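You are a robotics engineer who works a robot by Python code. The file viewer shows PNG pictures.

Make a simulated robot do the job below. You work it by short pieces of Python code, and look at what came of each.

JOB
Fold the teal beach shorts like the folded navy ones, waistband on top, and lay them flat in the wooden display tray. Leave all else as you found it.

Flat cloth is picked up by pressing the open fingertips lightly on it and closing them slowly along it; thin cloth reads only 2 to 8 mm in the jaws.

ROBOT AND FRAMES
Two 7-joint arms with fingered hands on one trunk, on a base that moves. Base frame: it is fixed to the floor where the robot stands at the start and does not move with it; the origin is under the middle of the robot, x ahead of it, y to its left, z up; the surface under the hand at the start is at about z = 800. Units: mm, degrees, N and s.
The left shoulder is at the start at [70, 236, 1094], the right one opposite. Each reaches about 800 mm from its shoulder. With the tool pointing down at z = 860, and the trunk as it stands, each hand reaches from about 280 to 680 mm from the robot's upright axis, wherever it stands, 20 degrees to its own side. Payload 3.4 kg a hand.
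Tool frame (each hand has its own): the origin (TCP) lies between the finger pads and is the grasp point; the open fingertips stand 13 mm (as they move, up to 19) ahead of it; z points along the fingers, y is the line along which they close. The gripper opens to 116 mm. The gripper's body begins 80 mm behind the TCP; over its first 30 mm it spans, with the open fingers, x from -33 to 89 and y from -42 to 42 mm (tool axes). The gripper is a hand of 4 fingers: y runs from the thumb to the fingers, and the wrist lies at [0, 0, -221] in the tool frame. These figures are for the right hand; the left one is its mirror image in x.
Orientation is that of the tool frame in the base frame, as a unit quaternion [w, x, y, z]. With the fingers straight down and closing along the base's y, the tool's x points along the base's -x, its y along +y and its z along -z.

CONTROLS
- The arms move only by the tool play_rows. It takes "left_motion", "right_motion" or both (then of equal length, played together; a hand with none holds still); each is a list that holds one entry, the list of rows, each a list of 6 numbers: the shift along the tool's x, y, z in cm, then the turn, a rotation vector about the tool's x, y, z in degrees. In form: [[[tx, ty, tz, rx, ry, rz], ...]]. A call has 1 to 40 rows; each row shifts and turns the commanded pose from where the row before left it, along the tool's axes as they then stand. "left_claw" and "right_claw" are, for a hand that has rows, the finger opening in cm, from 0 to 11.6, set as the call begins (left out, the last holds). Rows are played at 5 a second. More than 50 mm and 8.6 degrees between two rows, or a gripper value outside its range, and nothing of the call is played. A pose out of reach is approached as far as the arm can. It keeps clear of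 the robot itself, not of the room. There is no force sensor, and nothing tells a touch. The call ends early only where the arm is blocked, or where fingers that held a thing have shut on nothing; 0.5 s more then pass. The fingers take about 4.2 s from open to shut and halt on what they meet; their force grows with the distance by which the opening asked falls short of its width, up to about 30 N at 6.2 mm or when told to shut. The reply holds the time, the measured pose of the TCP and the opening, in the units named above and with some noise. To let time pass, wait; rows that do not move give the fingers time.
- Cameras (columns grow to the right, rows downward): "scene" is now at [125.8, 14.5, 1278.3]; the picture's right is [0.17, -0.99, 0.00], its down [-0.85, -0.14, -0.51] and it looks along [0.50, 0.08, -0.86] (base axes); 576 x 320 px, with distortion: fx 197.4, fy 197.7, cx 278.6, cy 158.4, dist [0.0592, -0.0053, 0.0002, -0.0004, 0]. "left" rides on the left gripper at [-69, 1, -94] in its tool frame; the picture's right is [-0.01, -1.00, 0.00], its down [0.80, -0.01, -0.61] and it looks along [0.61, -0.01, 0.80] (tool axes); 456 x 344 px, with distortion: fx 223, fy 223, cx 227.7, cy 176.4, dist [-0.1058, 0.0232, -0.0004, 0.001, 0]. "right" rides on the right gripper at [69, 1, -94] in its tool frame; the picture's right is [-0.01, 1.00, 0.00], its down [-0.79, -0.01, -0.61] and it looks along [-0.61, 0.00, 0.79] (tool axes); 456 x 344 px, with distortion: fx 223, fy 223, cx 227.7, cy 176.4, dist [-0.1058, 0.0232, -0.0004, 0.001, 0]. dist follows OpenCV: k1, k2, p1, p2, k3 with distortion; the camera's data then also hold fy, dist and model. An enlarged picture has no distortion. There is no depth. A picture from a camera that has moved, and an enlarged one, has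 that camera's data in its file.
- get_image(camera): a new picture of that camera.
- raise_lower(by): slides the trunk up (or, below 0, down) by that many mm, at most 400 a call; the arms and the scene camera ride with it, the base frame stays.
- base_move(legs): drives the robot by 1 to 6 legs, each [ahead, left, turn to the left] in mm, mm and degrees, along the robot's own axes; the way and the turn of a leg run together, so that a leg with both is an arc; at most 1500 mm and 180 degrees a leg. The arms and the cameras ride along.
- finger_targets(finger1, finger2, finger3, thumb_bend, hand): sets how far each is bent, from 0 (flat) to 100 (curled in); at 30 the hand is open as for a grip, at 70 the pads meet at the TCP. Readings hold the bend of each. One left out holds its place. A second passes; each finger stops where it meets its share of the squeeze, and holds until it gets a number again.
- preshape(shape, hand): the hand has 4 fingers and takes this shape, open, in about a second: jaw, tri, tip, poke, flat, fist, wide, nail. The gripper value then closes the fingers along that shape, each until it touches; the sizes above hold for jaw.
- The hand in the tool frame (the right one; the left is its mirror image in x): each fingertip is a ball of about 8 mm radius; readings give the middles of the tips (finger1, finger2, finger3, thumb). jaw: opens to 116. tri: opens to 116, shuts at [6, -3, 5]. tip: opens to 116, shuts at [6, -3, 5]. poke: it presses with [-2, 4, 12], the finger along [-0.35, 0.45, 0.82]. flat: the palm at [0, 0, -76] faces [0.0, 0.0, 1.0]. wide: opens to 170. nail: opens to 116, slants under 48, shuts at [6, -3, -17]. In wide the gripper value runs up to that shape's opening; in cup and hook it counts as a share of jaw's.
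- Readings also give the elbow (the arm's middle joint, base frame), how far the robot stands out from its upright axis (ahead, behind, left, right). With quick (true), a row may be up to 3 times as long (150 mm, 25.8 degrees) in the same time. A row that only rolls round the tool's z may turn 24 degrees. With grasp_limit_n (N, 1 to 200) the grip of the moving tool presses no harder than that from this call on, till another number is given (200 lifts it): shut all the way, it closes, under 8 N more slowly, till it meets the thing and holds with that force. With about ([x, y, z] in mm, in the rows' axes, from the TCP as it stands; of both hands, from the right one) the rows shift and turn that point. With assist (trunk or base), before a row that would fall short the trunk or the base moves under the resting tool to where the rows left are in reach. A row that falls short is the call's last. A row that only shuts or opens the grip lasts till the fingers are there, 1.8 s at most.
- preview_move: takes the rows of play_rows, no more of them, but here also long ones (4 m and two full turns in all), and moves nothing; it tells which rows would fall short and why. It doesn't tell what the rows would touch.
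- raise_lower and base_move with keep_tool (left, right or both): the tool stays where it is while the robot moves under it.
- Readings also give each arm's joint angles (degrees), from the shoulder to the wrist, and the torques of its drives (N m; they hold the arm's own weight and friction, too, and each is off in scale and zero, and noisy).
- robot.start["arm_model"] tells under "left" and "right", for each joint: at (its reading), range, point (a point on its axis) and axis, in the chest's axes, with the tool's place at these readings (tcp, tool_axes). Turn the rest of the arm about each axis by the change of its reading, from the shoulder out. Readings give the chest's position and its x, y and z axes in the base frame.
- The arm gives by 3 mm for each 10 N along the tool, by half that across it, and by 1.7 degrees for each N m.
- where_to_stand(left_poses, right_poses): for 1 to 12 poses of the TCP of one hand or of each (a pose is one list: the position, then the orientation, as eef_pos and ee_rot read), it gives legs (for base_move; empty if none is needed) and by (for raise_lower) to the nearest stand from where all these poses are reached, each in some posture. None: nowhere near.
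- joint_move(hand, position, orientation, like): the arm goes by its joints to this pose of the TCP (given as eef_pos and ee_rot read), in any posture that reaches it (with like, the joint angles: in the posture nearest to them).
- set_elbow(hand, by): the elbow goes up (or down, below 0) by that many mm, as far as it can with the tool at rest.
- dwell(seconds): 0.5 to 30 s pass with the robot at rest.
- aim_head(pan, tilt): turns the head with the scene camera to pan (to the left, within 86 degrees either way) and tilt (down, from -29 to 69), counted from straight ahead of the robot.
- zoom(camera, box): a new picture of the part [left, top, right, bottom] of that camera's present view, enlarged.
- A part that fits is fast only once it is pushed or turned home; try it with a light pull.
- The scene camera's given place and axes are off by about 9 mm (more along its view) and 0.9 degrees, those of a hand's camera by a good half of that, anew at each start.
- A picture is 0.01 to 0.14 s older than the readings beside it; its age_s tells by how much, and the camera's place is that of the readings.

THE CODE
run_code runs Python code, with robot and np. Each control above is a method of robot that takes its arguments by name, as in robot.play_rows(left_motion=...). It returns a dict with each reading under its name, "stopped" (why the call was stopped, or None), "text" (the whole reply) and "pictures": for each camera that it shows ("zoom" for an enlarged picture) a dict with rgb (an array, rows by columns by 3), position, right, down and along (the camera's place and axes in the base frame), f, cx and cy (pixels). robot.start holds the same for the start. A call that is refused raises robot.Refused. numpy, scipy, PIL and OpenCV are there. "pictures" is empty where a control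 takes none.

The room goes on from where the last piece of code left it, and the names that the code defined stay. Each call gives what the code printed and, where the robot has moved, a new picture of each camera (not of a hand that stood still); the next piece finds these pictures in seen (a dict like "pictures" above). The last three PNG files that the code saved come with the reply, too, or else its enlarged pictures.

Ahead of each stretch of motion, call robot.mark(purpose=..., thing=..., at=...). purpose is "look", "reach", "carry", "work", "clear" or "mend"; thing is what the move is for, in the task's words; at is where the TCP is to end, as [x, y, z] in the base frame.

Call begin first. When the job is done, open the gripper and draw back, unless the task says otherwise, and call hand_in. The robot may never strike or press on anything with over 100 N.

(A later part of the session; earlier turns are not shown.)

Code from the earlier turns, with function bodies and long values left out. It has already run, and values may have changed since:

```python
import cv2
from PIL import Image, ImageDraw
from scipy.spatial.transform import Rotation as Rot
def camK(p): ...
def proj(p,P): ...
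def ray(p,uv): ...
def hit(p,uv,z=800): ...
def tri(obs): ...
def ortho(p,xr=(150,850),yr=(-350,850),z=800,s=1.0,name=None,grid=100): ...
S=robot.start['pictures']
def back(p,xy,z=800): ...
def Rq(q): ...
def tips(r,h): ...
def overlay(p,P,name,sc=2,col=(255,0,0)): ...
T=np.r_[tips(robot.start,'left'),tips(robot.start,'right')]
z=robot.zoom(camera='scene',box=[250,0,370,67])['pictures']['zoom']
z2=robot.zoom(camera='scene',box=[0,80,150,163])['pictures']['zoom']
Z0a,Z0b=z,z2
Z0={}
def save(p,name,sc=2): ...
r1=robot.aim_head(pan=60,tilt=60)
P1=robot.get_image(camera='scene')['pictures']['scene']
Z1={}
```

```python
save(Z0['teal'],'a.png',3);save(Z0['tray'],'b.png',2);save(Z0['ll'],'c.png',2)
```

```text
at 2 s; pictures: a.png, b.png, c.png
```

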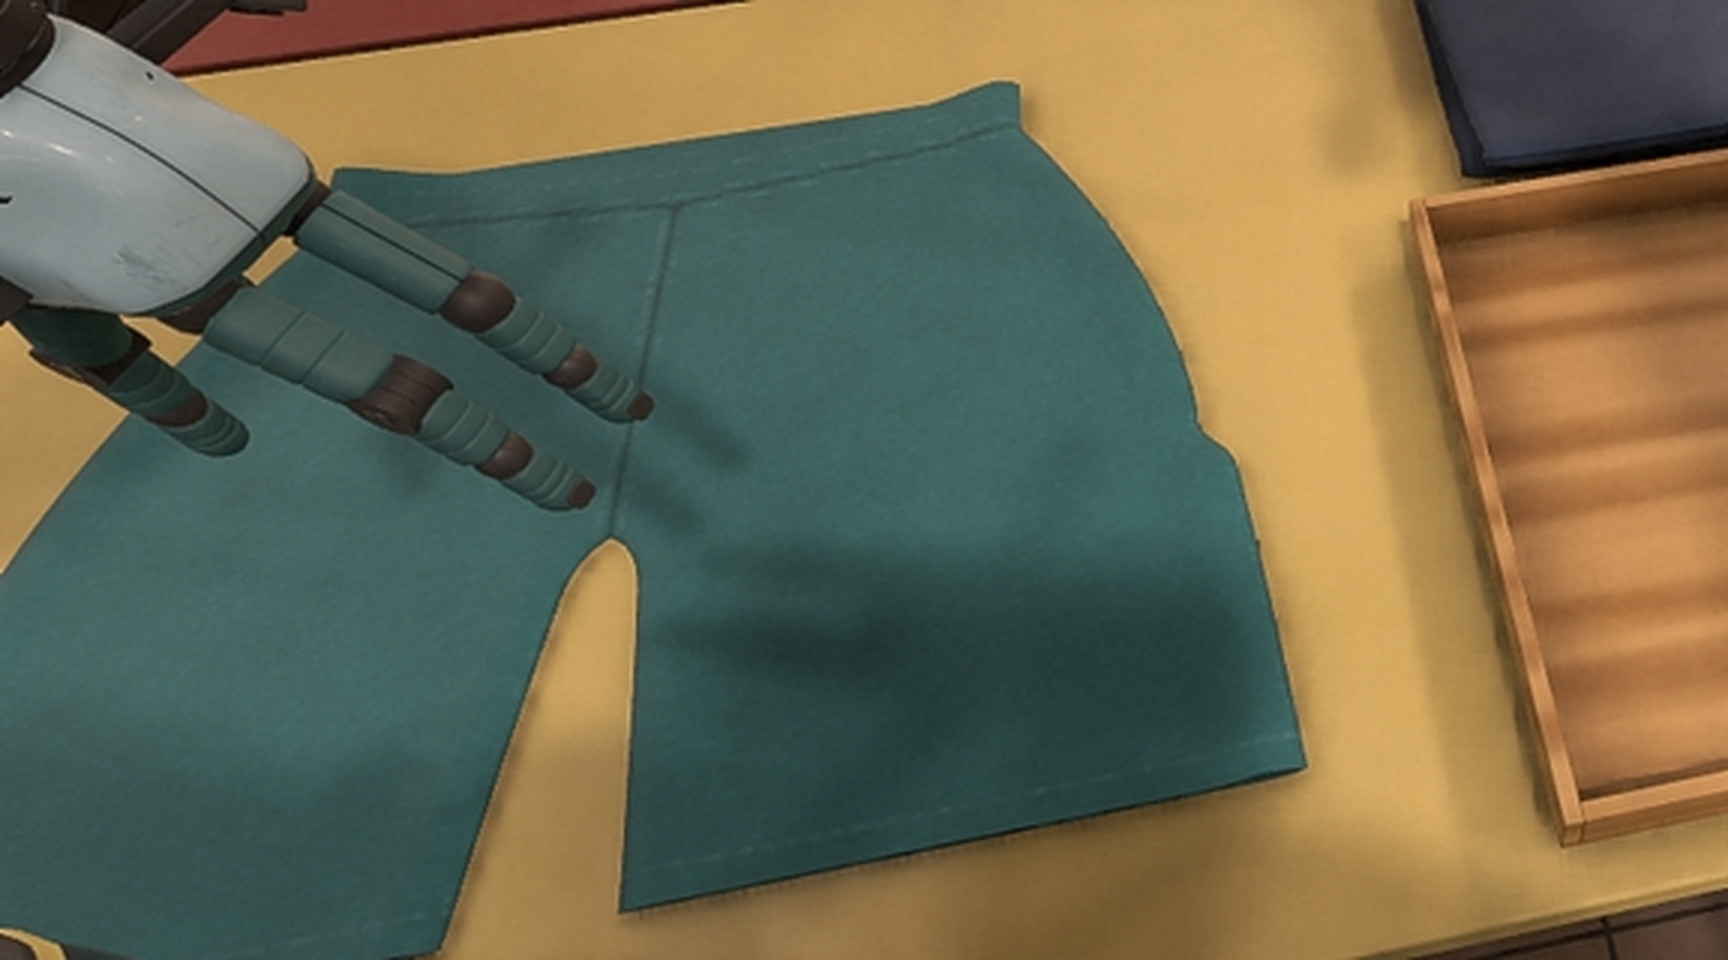

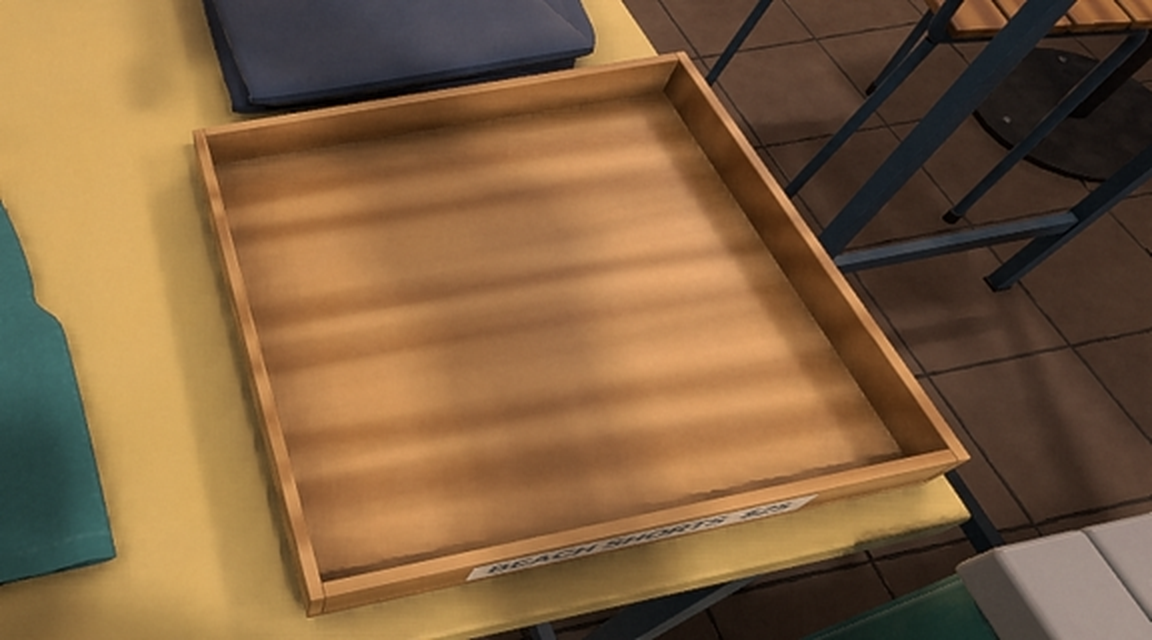

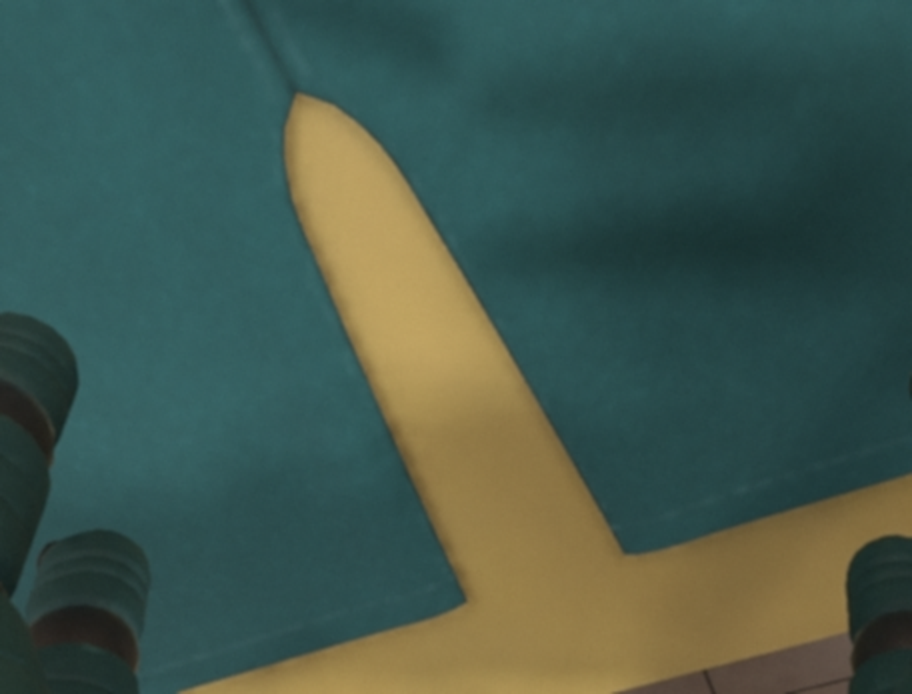

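```python
Z0['rj']=robot.zoom(camera='right',box=[300,100,456,280])['pictures']['zoom']
save(Z0['rw'],'a.png',2);save(Z0['rj'],'b.png',2)
```

```text
at 2 s; pictures: a.png, b.png
```

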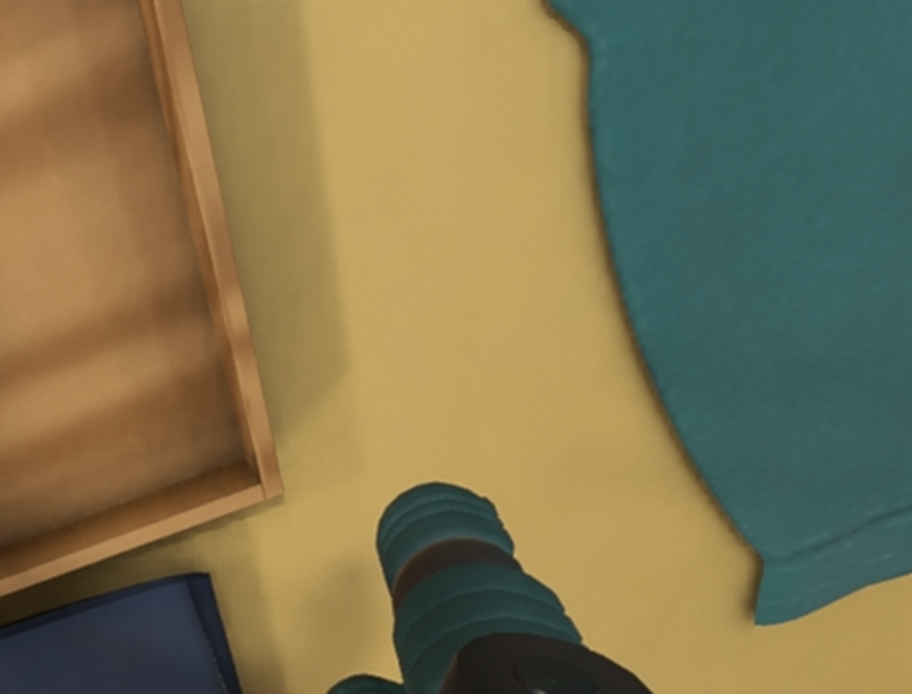

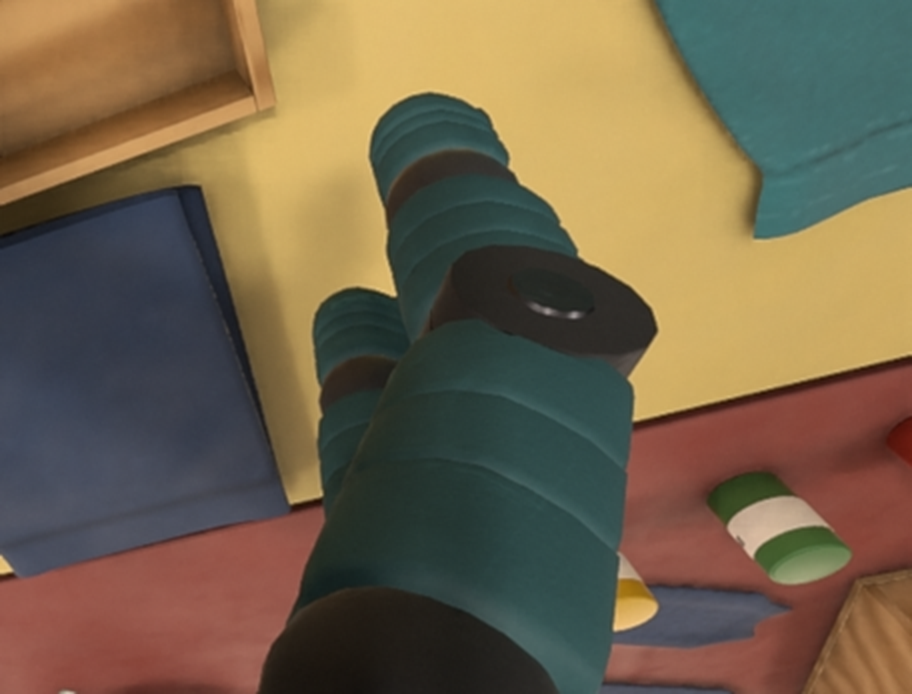

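```python
from scipy.optimize import least_squares
def px(u,v,s): return ((u+.5)/s-.5,(v+.5)/s-.5)
OBS=[] # cam, pic, name or xyz, uv, sigma(px)
def ob(cam,p,s,d,sig=1.5):
    for k,uv in (d.items() if isinstance(d,dict) else d): OBS.append((cam,p,k,px(*uv,s),sig/ s*2))
TL=tips(robot.start,'left');TR=tips(robot.start,'right')
ob('scene',Z0a,2,[(TR[0],(223,430)),(TR[3],(892,494))],3)
ob('scene',Z0b,2,[(TL[1],(281,413)),(TL[2],(772,490)),(TL[3],(856,368))],3)
ob('scene',Z1['lh'],2,[(TL[1],(332,222)),(TL[0],(429,188)),(TL[2],(533,466)),(TL[3],(640,421))],3)
ob('scene',Z1['tray'],3,[(TR[0],(1458,187))],3)
ob('scene',Z0['teal'],3,dict(crotch=(611,537),hemRi=(620,912),hemRo=(1306,767),hemLi=(441,949),wR=(1019,84),wRb=(1022,129),wL=(335,169),wC=(676,208),notchR=(1198,426),trFL=(1410,201),trNL=(1562,826)))
ob('scene',Z0['tray'],2,dict(trFL=(193,131),trNL=(308,601),trFR=(686,52),trNR=(969,457),tfFR=(666,93),tfNR=(902,455),navyNL=(233,111)))
ob('scene',Z1['teal'],3,dict(crotch=(819,389),hemRo=(1100,911),wR=(1305,268),wRb=(1281,302),wC=(1013,207),notchR=(1227,618),trFL=(1565,580)))
ob('scene',Z1['tray'],3,dict(trFL=(1122,329),trNL=(810,879),navyNL=(1183,342),tfFL=(1116,381),hemRo=(680,646),wR=(875,33)))
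ob('left',Z0['ll'],2,dict(crotch=(297,93),hemRi=(625,555),hemLi=(467,602)))
ob('right',Z0['rw'],2,dict(trFL=(282,495),tfFL=(246,461),navyNL=(208,574),wR=(756,624),wRb=(763,560),notchR=(587,42)))
ob('right',Z0['navy'] if False else Z0['rn'],2,dict(trFL=(763,97),navyNL=(677,187)))
# hand cameras' own fingertips
ob('right',S['right'],2,[(TR[0],(702,274)),(TR[3],(211,280)),(TR[1],(665,378)),(TR[2],(252,382))],3)
ob('left',S['left'],2,[(TL[0],(184,272)),(TL[3],(696,276)),(TL[1],(225,380)),(TL[2],(654,383))],3)
CAL={c:np.zeros(6) for c in ['scene','left','right']}
def fix(cam,p,cal=None):
    c=(cal or CAL)[cam]
    R=np.array([p['right'],p['down'],p['along']],float)
    q=dict(p);q['position']=np.array(p['position'])+c[:3]@R
    R2=Rot.from_rotvec(np.radians(c[3:])).as_matrix().T@R
    q['right'],q['down'],q['along']=R2
    return q
ONT=['crotch','hemRi','hemRo','hemLi','wC','notchR','hemLo','notchL']
def bundle(verbose=True):
    global CAL,PTS,ZC
    names=sorted({o[2] for o in OBS if isinstance(o[2],str)})
    x0=[*CAL['scene'],*CAL['left'],*CAL['right'],805.]
    for n in names:
        o=[o for o in OBS if isinstance(o[2],str) and o[2]==n][0]
        x0+=list(hit(fix(o[0],o[1]),o[3],810)[0])
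    def res(x,det=False):
        cal={'scene':x[:6],'left':x[6:12],'right':x[12:18]};zc=x[18]
        P={n:x[19+3*i:22+3*i] for i,n in enumerate(names)}
        r=[]
        for cam,p,k,uv,s in OBS:
            e=(proj(fix(cam,p,cal),P[k] if isinstance(k,str) else k)[0]-uv)
            r+=list(e/s)
            if det and np.abs(e/s).max()>1.5: print(cam,k,e.round(1))
        r+=list(cal['scene']/[7,7,20,.7,.7,.7])
        for c in ['left','right']: r+=list(cal[c]/[4,4,8,.4,.4,.4])
        for n in names:
            if n in ONT: r.append((P[n][2]-zc)/1.5)
            elif n in('wR','wL','wRb','wLb'): r.append((P[n][2]-zc-8)/8)
        tr=[n for n in names if n.startswith('tr')]
        for n in tr[1:]: r.append((P[n][2]-P[tr[0]][2])/.3)
        tf=[n for n in names if n.startswith('tf')]
        for n in tf[1:]: r.append((P[n][2]-P[tf[0]][2])/.3)
        for a in ['FL','FR','NR']:
            if 'tf'+a in P and 'tr'+a in P: r.append((np.linalg.norm(P['tf'+a][:2]-P['tr'+a][:2])-11)/2)
        return np.array(r)
    s=least_squares(res,x0,loss='soft_l1');x=s.x
    res(x,True)
    CAL={'scene':x[:6],'left':x[6:12],'right':x[12:18]};ZC=x[18]
    PTS={n:x[19+3*i:22+3*i] for i,n in enumerate(names)}
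    cov=np.linalg.pinv(s.jac.T@s.jac)
    if verbose:
        for c in CAL: print(c,CAL[c].round(2))
        print('zc',ZC,np.sqrt(cov[18,18]),'cost',s.cost)
        for n in PTS: print(n,PTS[n].round(1))
np.set_printoptions(suppress=True,linewidth=150)
bundle()
```

```text
scene [280.7 364.7 949.9] [-4.9  1.9]
scene trNL [ 7.  -1.1]
scene tfFL [-4.6 -2.1]
right tfFL [-3.   0.2]
scene [ 1.33 -0.36 22.33 -1.83 -0.91 -0.13]
left [ 4.5   0.2  -1.4  -0.55 -0.01 -0.03]
right [-2.21 -0.59 -6.66 -0.48  0.46  0.92]
zc 803.1425740057886 2.0324946701523126 cost 32.03703155479781
crotch [327.7 488.5 803.4]
hemLi [139.5 449.2 802.9]
hemRi [165.5 385.9 802.9]
hemRo [274.5 125.3 803.3]
navyNL [632. 125. 812.]
notchR [438.1 224.8 803.6]
tfFL [578.6 132.3 807.6]
tfFR [ 713.3 -205.   807.6]
tfNR [ 414.2 -325.5  807.6]
trFL [581.8 143.6 835.6]
trFR [ 724.1 -208.4  835.6]
trNL [256.9  12.8 835.6]
trNR [ 403.7 -338.9  835.6]
wC [539.9 576.9 803.2]
wL [527.8 785.7 811.1]
wR [672.6 416.9 805.7]
wRb [635.4 399.5 804.7]
at 2 s; pictures: none, as the robot has not moved
```

```python
TH=22.3
def Rz(a): return Rot.from_euler('z',a,degrees=True).as_matrix()
RT=Rz(TH)
def T2B(p): return np.asarray(p,float)@RT.T
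def B2T(p): return np.asarray(p,float)@RT
def orthoT(p,ur=(150,900),vr=(-550,800),z=803,s=1.0,name=None,grid=100,marks=(),gain=1.0):
    us=np.arange(ur[1],ur[0],-1/s); vs=np.arange(vr[1],vr[0],-1/s)
    U,V=np.meshgrid(us,vs,indexing='ij')
    P=T2B(np.stack([U,V,np.full_like(U,z)],-1).reshape(-1,3))
    ps=p if isinstance(p,list) else [p]
    im=None
    for q in ps:
        uv=proj(q,P).reshape(len(us),len(vs),2).astype(np.float32)
        a=cv2.remap(np.ascontiguousarray(q['rgb']).astype(np.uint8),uv[...,0],uv[...,1],cv2.INTER_CUBIC)
        H,W=q['rgb'].shape[:2]
        ok=(uv[...,0]>1)&(uv[...,0]<W-2)&(uv[...,1]>1)&(uv[...,1]<H-2)
        if im is None: im=a
        else: im[ok]=a[ok]
    im=np.clip(im*gain,0,255).astype(np.uint8)
    if name:
        I=Image.fromarray(im);D=ImageDraw.Draw(I,'RGBA')
        if grid:
          for x in range(int(np.ceil(ur[0]/grid)*grid),ur[1],grid):
            r=(ur[1]-x)*s;D.line([(0,r),(I.width,r)],fill=(255,255,255,60));D.text((2,r),str(x),fill=(255,255,255,255))
          for y in range(int(np.ceil(vr[0]/grid)*grid),vr[1],grid):
            c=(vr[1]-y)*s;D.line([(c,0),(c,I.height)],fill=(255,255,255,60));D.text((c+2,2),str(y),fill=(255,255,255,255))
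        for m in marks:
            c,r=(vr[1]-m[1])*s,(ur[1]-m[0])*s;D.ellipse([c-3,r-3,c+3,r+3],fill=(255,0,0,255))
        I.save(name)
    return im
for n in PTS: print(n,B2T(PTS[n]).round(0))
orthoT([fix('scene',P1),fix('scene',S['scene']),fix('scene',Z0['teal'])],name='a.png')
orthoT([fix('scene',P1)],ur=(100,1000),vr=(-300,1100),name='b.png')
orthoT([fix('left',S['left'])],ur=(-1500,900),vr=(-1000,1800),z=0,s=.4,grid=200,name='c.png',gain=1.5)
```

```text
crotch [489. 328. 803.]
hemLi [300. 363. 803.]
hemRi [300. 294. 803.]
hemRo [301.  12. 803.]
navyNL [ 632. -124.  812.]
notchR [491.  42. 804.]
tfFL [585. -97. 808.]
tfFR [ 582. -460.  808.]
tfNR [ 260. -458.  808.]
trFL [593. -88. 836.]
trFR [ 591. -468.  836.]
trNL [243. -86. 836.]
trNR [ 245. -467.  836.]
wC [718. 329. 803.]
wL [786. 527. 811.]
wR [780. 130. 806.]
wRb [739. 129. 805.]
at 2 s; pictures: a.png, b.png, c.png
```

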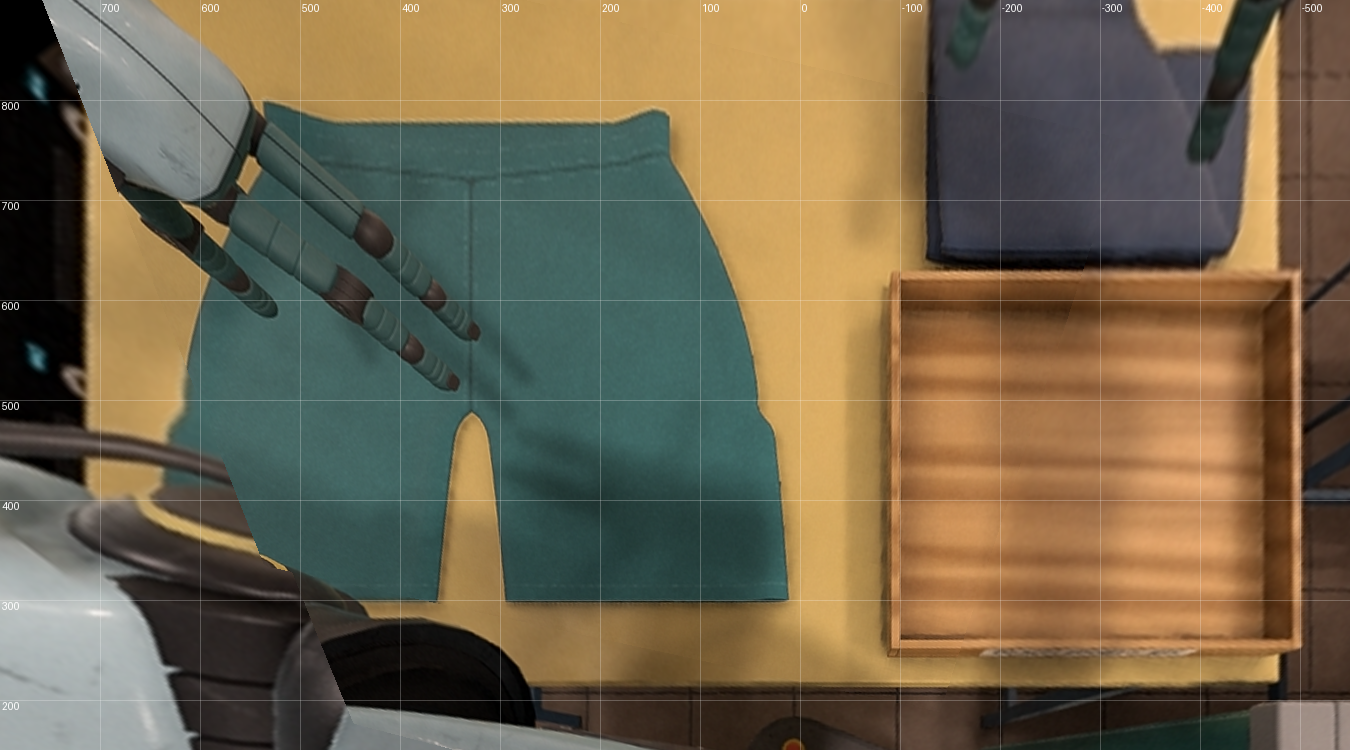

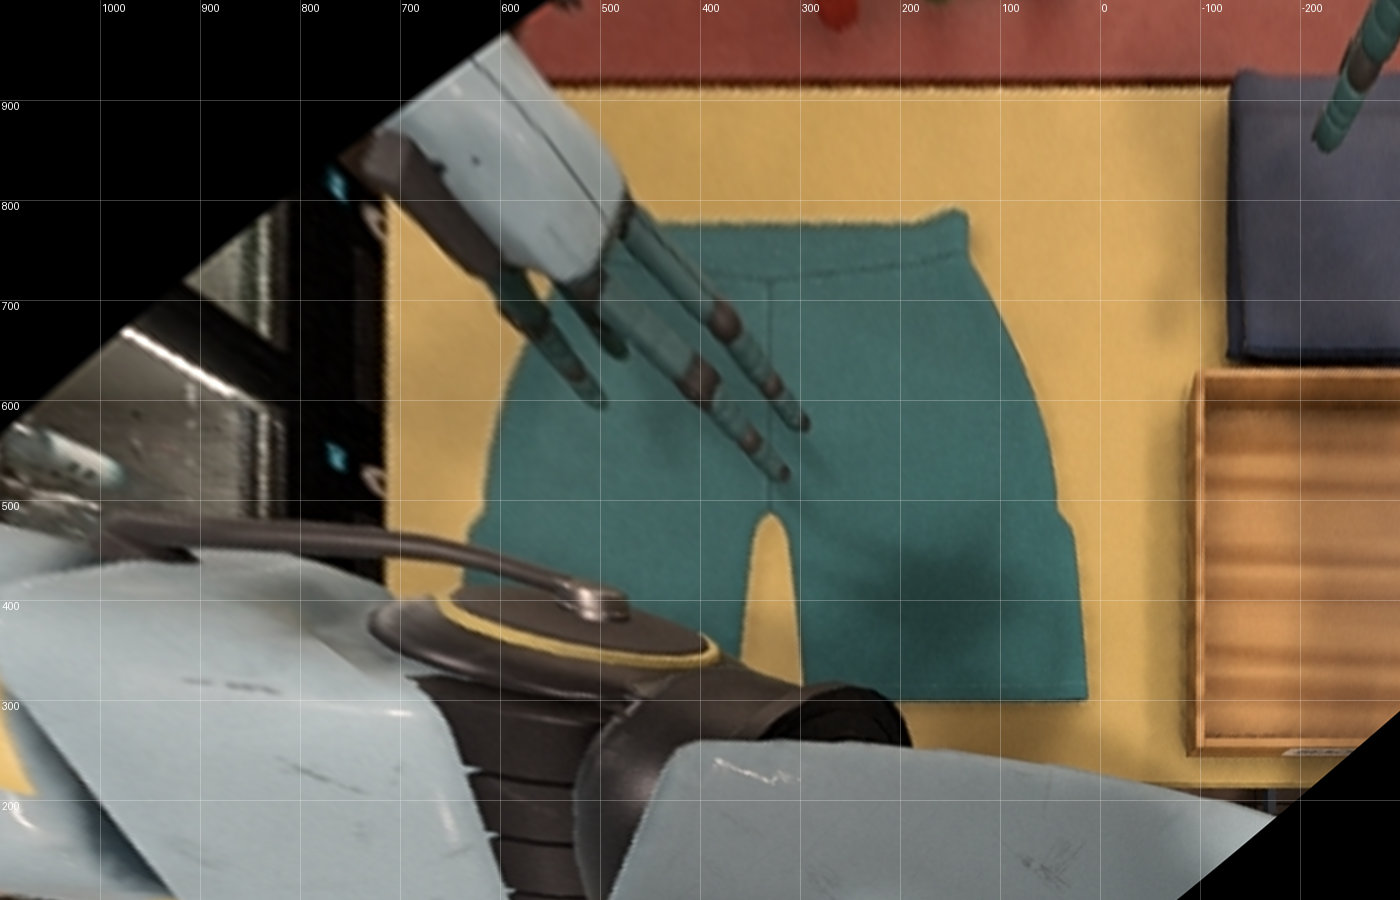

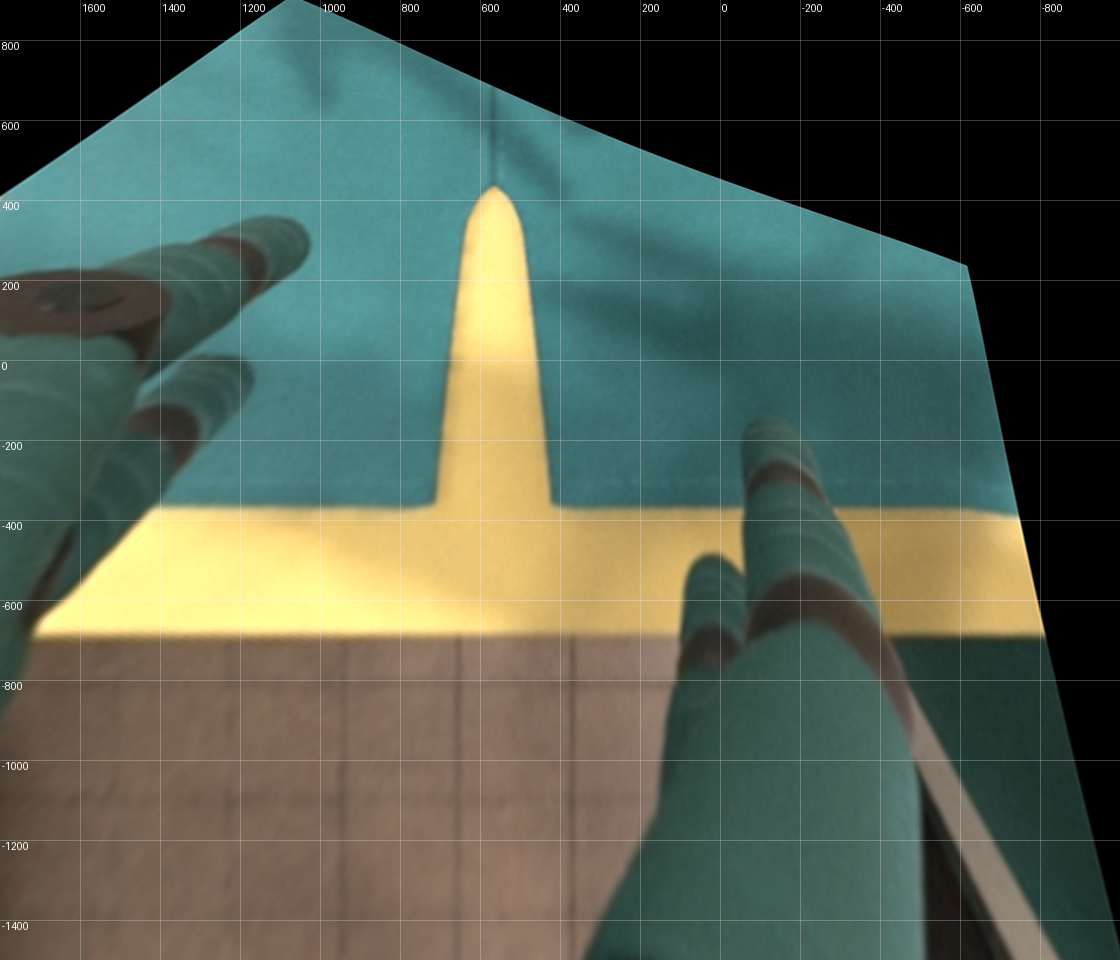

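```python
orthoT([fix('scene',S['scene'])],ur=(-600,1200),vr=(-1400,1000),z=0,s=.5,grid=200,name='a.png',gain=1.8)
orthoT([fix('scene',P1)],ur=(-900,1500),vr=(-400,2400),z=0,s=.4,grid=200,name='b.png',gain=1.8)
zz=robot.zoom(camera='left',box=[0,170,200,344])['pictures']['zoom'];save(zz,'c.png')
```

```text
at 2 s; pictures: a.png, b.png, c.png
```

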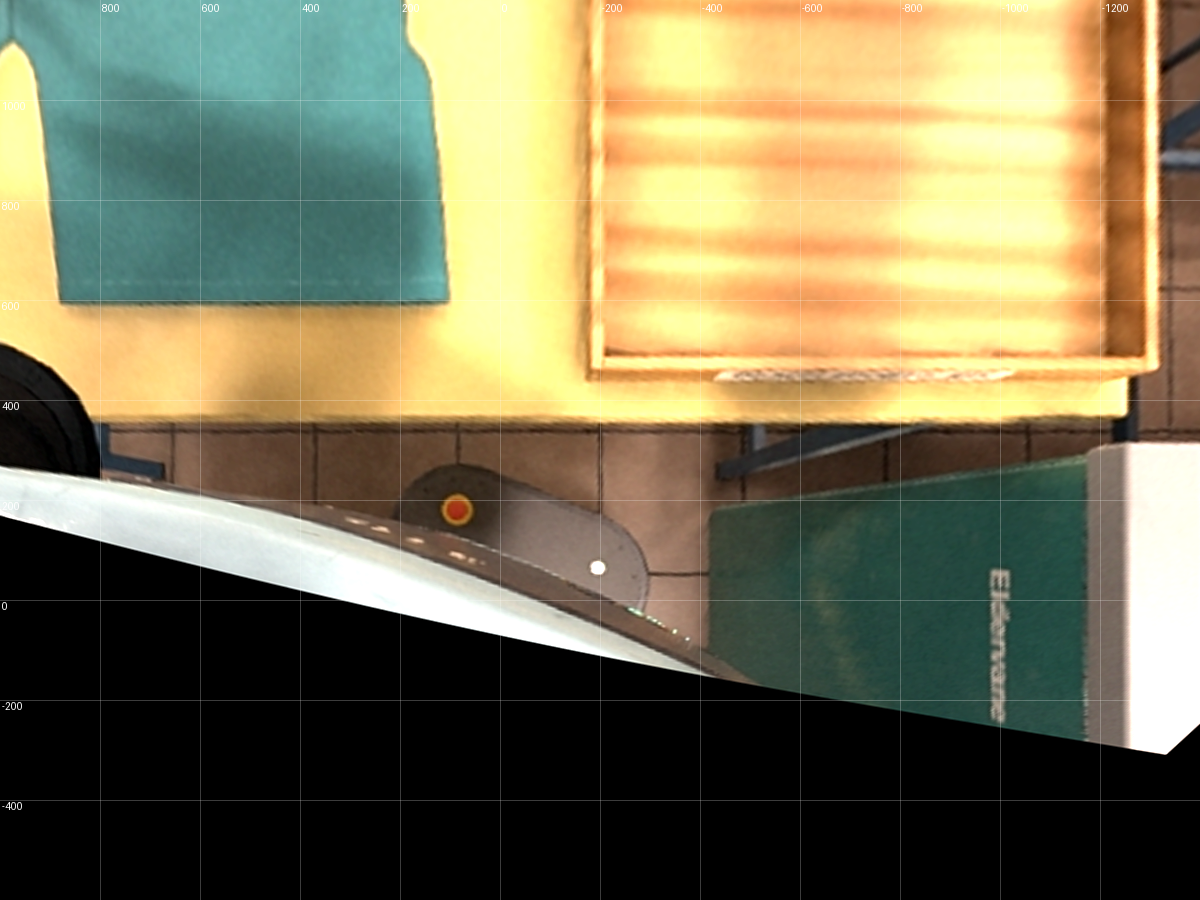

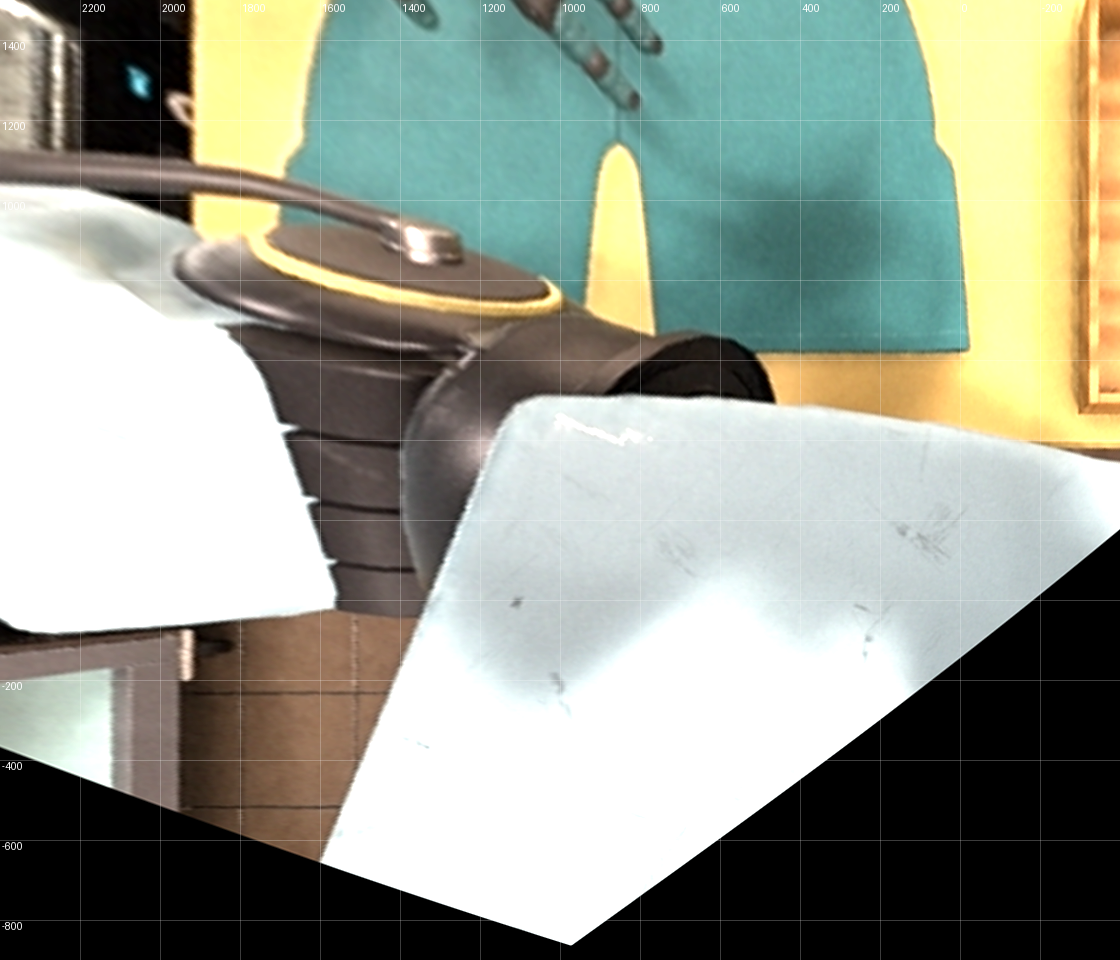

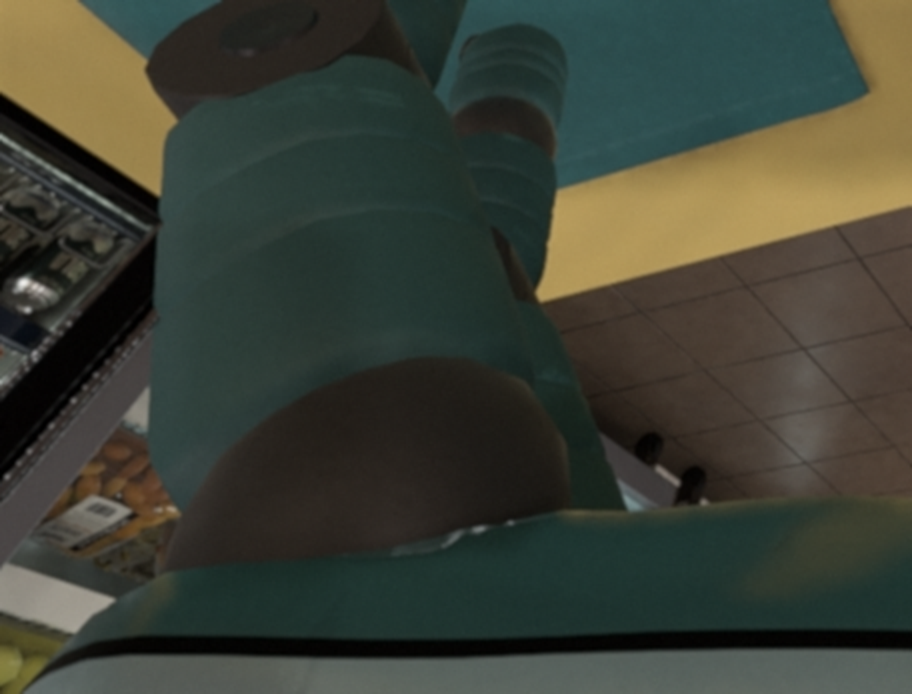

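```python
R0=np.diag([-1.,1,-1])
def RotT(yaw=0,tu=0,tv=0):
    # tool orientation in base frame: yaw about z in table frame, then lean: tu = fingers point ahead(+u), tv = fingers point left(+v)
    lean=Rot.from_rotvec(np.radians([tv,-tu,0])).as_matrix()
    return RT@lean@Rz(yaw)@R0
def qof(R):
    x,y,z,w=Rot.from_matrix(R).as_quat();return [w,x,y,z]
def pose7(pT,R): return [float(a) for a in list(T2B(pT))+qof(R)]
print(B2T(RotT(0,20,0)[:,2]),B2T(RotT(0,0,20)[:,2]))
def standT(r,legs):
    x,y,h=r['robot x, y, heading']
    for a,l,t in legs or []:
        n=50
        for i in range(n):
            hh=np.radians(h+t*(i+.5)/n);x+=(a*np.cos(hh)-l*np.sin(hh))/n;y+=(a*np.sin(hh)+l*np.cos(hh))/n
        h+=t
    return B2T([x,y,0])[:2].round(0),round(h-TH,1)
for nm,L,Rr in [('start',[pose7((341,603,818),RotT())],[pose7((738,495,818),RotT())]),
               ('end',[pose7((341,45,835),RotT(0,0,15))],[pose7((738,160,835),RotT(0,25,20))])]:
    w=robot.where_to_stand(left_poses=L,right_poses=Rr)
    print(nm,w['text'][:600]); 
    try: print(standT(r1,w.get('legs')))
    except Exception as e: print(e)
def rows_to(p0,Ra,poses):
    rows=[];p=np.array(p0,float);R=Ra
    for q,Q in poses:
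        rows.append([float(a) for a in list(R.T@(np.array(q)-p)/10)+list(np.degrees(Rot.from_matrix(R.T@Q).as_rotvec()))]);p=np.array(q,float);R=Q
    return rows
# probe the trunk's size by previews
p0=np.array(r1['left_eef_pos']);Ra=Rq(r1['left_ee_rot'])
for zt,yy in [(820,0),(820,-120),(700,0)]:
    poses=[((400,yy,zt),Ra)]+[((x,yy,zt),Ra) for x in range(380,60,-20)]
    w=robot.preview_move(left_motion=[rows_to(p0,Ra,poses)])
    print(zt,yy,w['text'][:900])
```

```text
[ 0.34202014 -0.         -0.93969262] [-0.          0.34202014 -0.93969262]
start legs: [[0.0, 300.0, 0.0], [0.0, 0.0, 90.0]]
by: 0.0
(array([118., 278.]), 67.7)
end legs: [[75.0, 150.0, 0.0], [0.0, 0.0, 30.0]]
by: 0.0
(array([130., 111.]), 7.7)
820 0 left hand would fall short: row 4, 5, 6, 7, 8, 9, 10, 11, 12, 13, 14, 15, 16, 17 (row 4: joint 6, 7 at its end (1 is at the shoulder); short by 5.0 mm and 0.0 degrees; the last pose is in reach with the trunk moved by 150.0 mm; with assist the robot looks for a place from which the rows are in reach)
left fingertips at the last pose, as now bent (base frame): [[98.0, 66.0, 814.0], [60.0, 66.0, 814.0], [60.0, -66.0, 814.0], [98.0, -66.0, 814.0]]
820 -120 left hand would fall short: row 5, 6, 7, 8, 9, 10, 11, 12, 13, 14, 15, 16, 17 (row 5: joint 6, 7 at its end (1 is at the shoulder); short by 12.0 mm and 0.0 degrees; the last pose is in reach with the trunk moved by 200.0 mm; with assist the robot looks for a place from which the rows are in reach)
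left fingertips at the last pose, as now bent (base frame): [[98.0, -54.0, 814.0], [60.0, -54.0, 814.0], [60.0, -186.0, 814.0], [98.0, -186.0, 814.0]]
700 0 left hand would fall short: row 13, 14, 15, 16, 17 (row 13: the arm would meet the robot's body; short by 4.0 mm and 0.0 degrees; the last pose is in reach with the trunk moved by 50.0 mm; with assist the robot looks for a place from which the rows are in reach)
left fingertips at the last pose, as now bent (base frame): [[98.0, 66.0, 694.0], [60.0, 66.0, 694.0], [60.0, -66.0, 694.0], [98.0, -66.0, 694.0]]
at 2 s; pictures: scene
```

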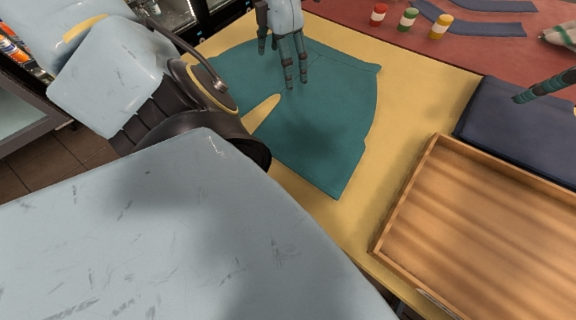

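```python
for zt,yy in [(600,0),(600,120),(600,200),(600,260)]:
    poses=[((300,430,zt),Ra),((300,yy,zt),Ra)]+[((x,yy,zt),Ra) for x in range(200,-160,-20)]
    w=robot.preview_move(left_motion=[rows_to(p0,Ra,poses)])
    print(zt,yy,w['text'].split('\n')[0][:260])
CUR=r1
def pv(stand,L=None,Rr=None,dz=0,cur=None):
    # L,Rr: lists of (pT,R base); stand=(u,v,phi) or list of stands per pose
    cur=cur or CUR
    x,y,h=cur['robot x, y, heading']
    kw={}
    for hand,ps in (('left',L),('right',Rr)):
        if not ps: continue
        out=[]
        for i,(pT,R) in enumerate(ps):
            st=stand[i] if isinstance(stand,list) else stand
            M=Rz(h)@Rz(st[2]+TH).T
            q=M@(T2B(pT)-T2B([st[0],st[1],0]))+np.array([x,y,-dz])
            out.append((q,M@R))
        kw[hand+'_motion']=[rows_to(cur[hand+'_eef_pos'],Rq(cur[hand+'_ee_rot']),out)]
    w=robot.preview_move(**kw)
    return ' | '.join(l[:230] for l in w['text'].split('\n') if 'fingertips' not in l)
for st in [(20,500,35),(60,500,25),(60,450,30),(60,400,35),(80,400,30),(80,350,35)]:
    print(st,pv(st,[((341,603,900),RotT()),((341,603,818),RotT())],[((738,495,900),RotT()),((738,495,815),RotT())]))
```

```text
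600 0 left hand would fall short: row 14, 15, 16, 17, 18, 19, 20 (row 14: the arm would meet the robot's body; short by 20.0 mm and 0.0 degrees; no clear posture reaches the last pose from here; it does with the base -200.0 mm ahead and 0.0 to the left; with assist 
600 120 left hand would fall short: row 15, 16, 17, 18, 19, 20 (row 15: the arm would meet the robot's body; short by 21.0 mm and 0.0 degrees; no clear posture reaches the last pose from here; it does with the base 100.0 mm ahead and 0.0 to the left; with assist the r
600 200 left hand would fall short: row 17, 18, 19, 20 (row 17: joint 1, 7 at its end (1 is at the shoulder); short by 7.0 mm and 0.0 degrees; another posture of the arm reaches the last pose; with assist the robot looks for a place from which the rows are in reach)
600 260 left hand would fall short: row 14, 15, 16, 17, 18, 19, 20 (row 14: joint 1, 7 at its end (1 is at the shoulder); short by 11.0 mm and 0.0 degrees; another posture of the arm reaches the last pose; with assist the robot looks for a place from which the rows ar
(20, 500, 35) every row is in reach
(60, 500, 25) every row is in reach
(60, 450, 30) every row is in reach
(60, 400, 35) every row is in reach
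(80, 400, 30) every row is in reach
(80, 350, 35) every row is in reach
at 2 s; pictures: scene
```

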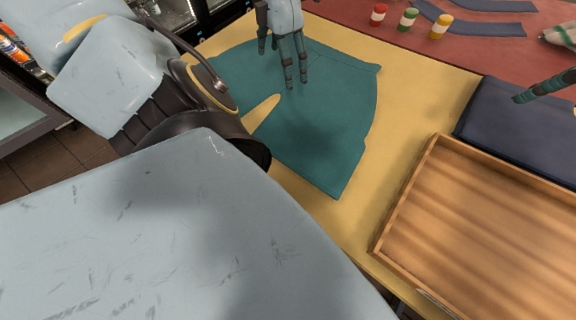

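```python
Ls=[((341,603,900),RotT()),((341,603,818),RotT())];Rs=[((738,495,900),RotT()),((738,495,815),RotT())]
for dz in [0,100]:
  for s0,s1 in [((80,400,30),(80,0,30)),((80,400,30),(80,-50,30)),((80,400,30),(80,50,20)),((80,400,30),(80,100,20)),((80,400,30),(120,100,10)),((80,400,30),(120,0,30))]:
    L=Ls+[((341,200,930),RotT(0,0,5)),((341,50,830),RotT(0,0,15))];Rr=Rs+[((738,250,930),RotT(0,10,10)),((738,165,830),RotT(0,15,20))]
    print(dz,s0,s1,pv([s0,s0,s1,s1],L,Rr,dz=dz))
```

```text
0 (80, 400, 30) (80, 0, 30) right hand would fall short: row 3 (row 3: the arm is stretched; short by 23.0 mm and 2.0 degrees; another posture of the arm reaches the last pose; with assist the robot looks for a place from which the rows are in reach)
0 (80, 400, 30) (80, -50, 30) right hand would fall short: row 3, 4 (row 3: the arm is stretched; short by 112.0 mm and 7.0 degrees; another posture of the arm reaches the last pose; with assist the robot looks for a place from which the rows are in reach)
0 (80, 400, 30) (80, 50, 20) left hand would fall short: row 4 (row 4: the arm would meet the robot's body; short by 41.0 mm and 2.0 degrees; another posture of the arm reaches the last pose; with assist the robot looks for a place from which the rows are in  | right hand would fall short: row 3 (row 3: the arm is stretched; short by 59.0 mm and 4.0 degrees; another posture of the arm reaches the last pose; with assist the robot looks for a place from which the rows are in reach)
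0 (80, 400, 30) (80, 100, 20) left hand would fall short: row 4 (row 4: the arm would meet the robot's body; short by 75.0 mm and 4.0 degrees; no clear posture reaches the last pose from here; it does with the base -100.0 mm ahead and 0.0 to the left; it does 
0 (80, 400, 30) (120, 100, 10) left hand would fall short: row 4 (row 4: the arm would meet the robot's body; short by 75.0 mm and 4.0 degrees; another posture of the arm reaches the last pose; with assist the robot looks for a place from which the rows are in 
0 (80, 400, 30) (120, 0, 30) left hand would fall short: row 4 (row 4: the arm would meet the robot's body; short by 30.0 mm and 2.0 degrees; another posture of the arm reaches the last pose; with assist the robot looks for a place from which the rows are in 
100 (80, 400, 30) (80, 0, 30) right hand would fall short: row 3 (row 3: the arm is stretched; short by 37.0 mm and 3.0 degrees; another posture of the arm reaches the last pose; with assist the robot looks for a place from which the rows are in reach)
100 (80, 400, 30) (80, -50, 30) right hand would fall short: row 3, 4 (row 3: the arm is stretched; short by 153.0 mm and 9.0 degrees; another posture of the arm reaches the last pose; with assist the robot looks for a place from which the rows are in reach)
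100 (80, 400, 30) (80, 50, 20) right hand would fall short: row 3 (row 3: the arm is stretched; short by 80.0 mm and 5.0 degrees; another posture of the arm reaches the last pose; with assist the robot looks for a place from which the rows are in reach)
100 (80, 400, 30) (80, 100, 20) left hand would fall short: row 4 (row 4: the arm would meet the robot's body; short by 21.0 mm and 1.0 degrees; no clear posture reaches the last pose from here; it does with the base -71.0 mm ahead and -71.0 to the left; it does
100 (80, 400, 30) (120, 100, 10) left hand would fall short: row 3, 4 (row 3: joint 6, 7 at its end (1 is at the shoulder); short by 33.0 mm and 5.0 degrees; another posture of the arm reaches the last pose; with assist the robot looks for a place from which the 
100 (80, 400, 30) (120, 0, 30) every row is in reach
at 2 s; pictures: scene
```

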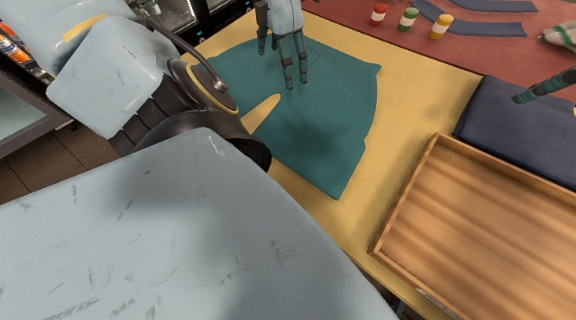

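```python
vC=329
s0,s1,s2=(70,400,30),(70,220,30),(70,20,30)
L=Ls+[((345,vC+190,945),RotT(0,0,10)),((345,vC+10,945),RotT(0,0,10)),((345,vC-190,945),RotT(0,0,10)),((341,vC-236,835),RotT(0,0,25)),((341,vC-290,860),RotT(0,0,25))]
Rr=Rs+[((732,vC+90,915),RotT(0,12,15)),((732,vC-90,915),RotT(0,12,15)),((732,vC-90,915),RotT(0,12,15)),((738,vC-128,835),RotT(0,12,25)),((738,vC-190,860),RotT(0,12,25))]
for dz in [0,50]: print(pv([s0,s0,s0,s1,s2,s2,s2],L,Rr,dz=dz))
def leg_to(r,st):
    x,y,h=r['robot x, y, heading']
    d=(Rz(h).T@(T2B([st[0],st[1],0])-np.array([x,y,0])))[:2]
    t=st[2]+TH-h;a=np.radians(t)
    V=np.eye(2) if abs(a)<1e-6 else np.array([[np.sin(a),-(1-np.cos(a))],[1-np.cos(a),np.sin(a)]])/a
    w=np.linalg.solve(V,d)
    return [float(w[0]),float(w[1]),float(t)]
print(leg_to(r1,s0))
```

```text
left hand would fall short: row 7 (row 7: joint 6, 7 at its end (1 is at the shoulder); short by 40.0 mm and 0.0 degrees; no clear posture reaches the last pose from here; it does with the base -100.0 mm ahead and 0.0 to the left;
left hand would fall short: row 7 (row 7: the arm would meet the robot's body; short by 20.0 mm and 0.0 degrees; no clear posture reaches the last pose from here; it does with the base -100.0 mm ahead and 0.0 to the left; it does 
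[95.78987814533197, 408.0278097719348, 52.3]
at 2 s; pictures: scene
```

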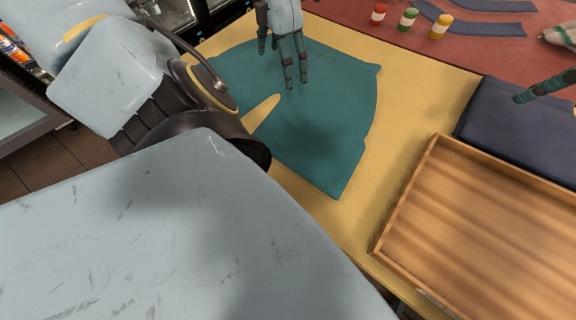

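```python
L=Ls+[((347,vC+205,935),RotT(0,0,10)),((347,vC+15,935),RotT(0,0,10)),((347,vC-205,935),RotT(0,0,10)),((341,vC-236,835),RotT(0,0,25)),((341,vC-270,835),RotT(0,0,25)),((341,vC-310,835),RotT(0,0,25)),((341,vC-310,900),RotT(0,0,25))]
Rr=Rs+[((730,vC+95,910),RotT(0,12,15)),((730,vC-95,910),RotT(0,12,15)),((730,vC-95,910),RotT(0,12,15)),((738,vC-128,835),RotT(0,12,25)),((738,vC-160,835),RotT(0,12,25)),((738,vC-200,835),RotT(0,12,25)),((738,vC-200,900),RotT(0,12,25))]
for u0,v0,ph in [(70,380,30),(70,370,33),(50,400,33),(60,390,30),(80,360,30),(80,380,27)]:
  for dz in [0,60]:
    s0,s1,s2=(u0,v0,ph),(u0,v0-190,ph),(u0,v0-410,ph)
    t=pv([s0,s0,s0,s1]+[s2]*5,L,Rr,dz=dz)
    print(s0,dz,[a[:120] for a in t.split('|')])
```

```text
(70, 380, 30) 0 ['left hand would fall short: row 9 (row 9: joint 6, 7 at its end (1 is at the shoulder); short by 65.0 mm and 0.0 degrees']
(70, 380, 30) 60 ['every row is in reach']
(70, 370, 33) 0 ['every row is in reach']
(70, 370, 33) 60 ['every row is in reach']
(50, 400, 33) 0 ["left hand would fall short: row 8, 9 (row 8: the arm would meet the robot's body; short by 30.0 mm and 0.0 degrees; no c"]
(50, 400, 33) 60 ["left hand would fall short: row 8, 9 (row 8: the arm would meet the robot's body; short by 30.0 mm and 0.0 degrees; no c"]
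(60, 390, 30) 0 ['every row is in reach']
(60, 390, 30) 60 ["left hand would fall short: row 8 (row 8: the arm would meet the robot's body; short by 6.0 mm and 0.0 degrees; another ", ' right hand would fall short: row 2 (row 2: the arm is stretched; short by 14.0 mm and 0.0 degrees; another posture of t']
(80, 360, 30) 0 ["left hand would fall short: row 8, 9 (row 8: the arm would meet the robot's body; short by 24.0 mm and 0.0 degrees; anot", ' right hand would fall short: row 5 (row 5: the arm is stretched; short by 6.0 mm and 0.0 degrees; another posture of th']
(80, 360, 30) 60 ['left hand would fall short: row 9 (row 9: joint 6, 7 at its end (1 is at the shoulder); short by 33.0 mm and 0.0 degrees', ' right hand would fall short: row 2, 5 (row 2: the arm is stretched; short by 8.0 mm and 0.0 degrees; another posture of']
(80, 380, 27) 0 ["left hand would fall short: row 7, 8, 9 (row 7: the arm would meet the robot's body; short by 11.0 mm and 0.0 degrees; a", ' right hand would fall short: row 5 (row 5: the arm is stretched; short by 6.0 mm and 0.0 degrees; another posture of th']
(80, 380, 27) 60 ['left hand would fall short: row 8, 9 (row 8: joint 6, 7 at its end (1 is at the shoulder); short by 30.0 mm and 0.0 degr', ' right hand would fall short: row 2, 5 (row 2: the arm is stretched; short by 16.0 mm and 0.0 degrees; another posture o']
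at 2 s; pictures: scene
```

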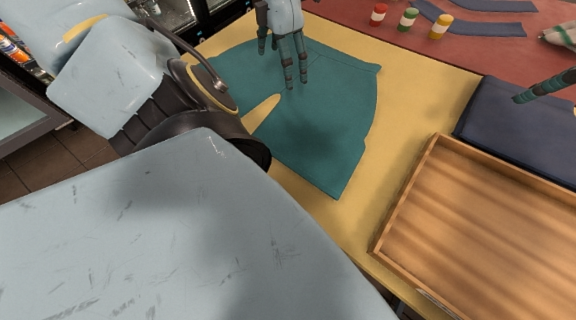

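```python
s0=(72,380,33)
def standnow(r):
    x,y,h=r['robot x, y, heading'];return (*B2T([x,y,0])[:2].round(1),round(h-TH,1))
def show(r):
    print('t',r['time_s'],'stopped',r['stopped'],'stand',standnow(r),'chest z',r['chest position'][2])
    for h in ['left','right']:
        R=RT.T@Rq(r[h+'_ee_rot'])
        print(h,B2T(r[h+'_eef_pos']).round(1),'z',R[:,2].round(3),'y',R[:,1].round(3),'w',r[h+'_width'],'q',r[h+'_joint angles'],'el',r[h+'_elbow'])
robot.mark(purpose='reach',thing='teal beach shorts',at=[float(a) for a in T2B((341,603,820))])
lg=leg_to(r1,s0);half=[a/2 for a in lg]
print('expect',standT(r1,[half]))
r=robot.base_move(legs=[half]);show(r)
e=standT(r1,[half])[0]
if r['stopped'] is None and np.linalg.norm(np.array(standnow(r)[:2])-e)<25:
    r=robot.base_move(legs=[leg_to(r,s0)]);show(r)
    r=robot.aim_head(pan=-22,tilt=55)
CUR=r
```

```text
expect (array([ 85., 182.]), 5.3)
t 3.8 stopped None stand (np.float64(80.1), np.float64(180.8), 5.3) chest z 1093.5
left [340.4 638.9 954.4] z [-0.001 -0.004 -1.   ] y [-0.093  0.996 -0.004] w 115.9 q [29.6, 132.9, -33.7, 126.8, 122.3, -71.9, 98.3] el [-198.0, 597.0, 1257.0]
right [ 597.1  260.6 1030.3] z [-0.005 -0.005 -1.   ] y [-0.093  0.996 -0.005] w 115.9 q [120.4, -4.5, -111.5, 50.6, -52.1, 92.9, 140.0] el [366.0, 175.0, 1221.0]
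t 6.0 stopped None stand (np.float64(73.5), np.float64(382.1), 33.1) chest z 1093.5
left [ 90.6 906.9 954.3] z [ 0.002 -0.004 -1.   ] y [-0.543  0.84  -0.004] w 115.9 q [29.6, 132.9, -33.7, 126.8, 122.3, -71.9, 98.3] el [-442.0, 639.0, 1257.0]
right [ 493.1  690.6 1029.9] z [-0.001 -0.008 -1.   ] y [-0.543  0.84  -0.006] w 115.9 q [120.3, -4.5, -111.5, 50.7, -52.1, 92.9, 140.1] el [253.0, 526.0, 1221.0]
at 8 s; pictures: scene, right, left
```

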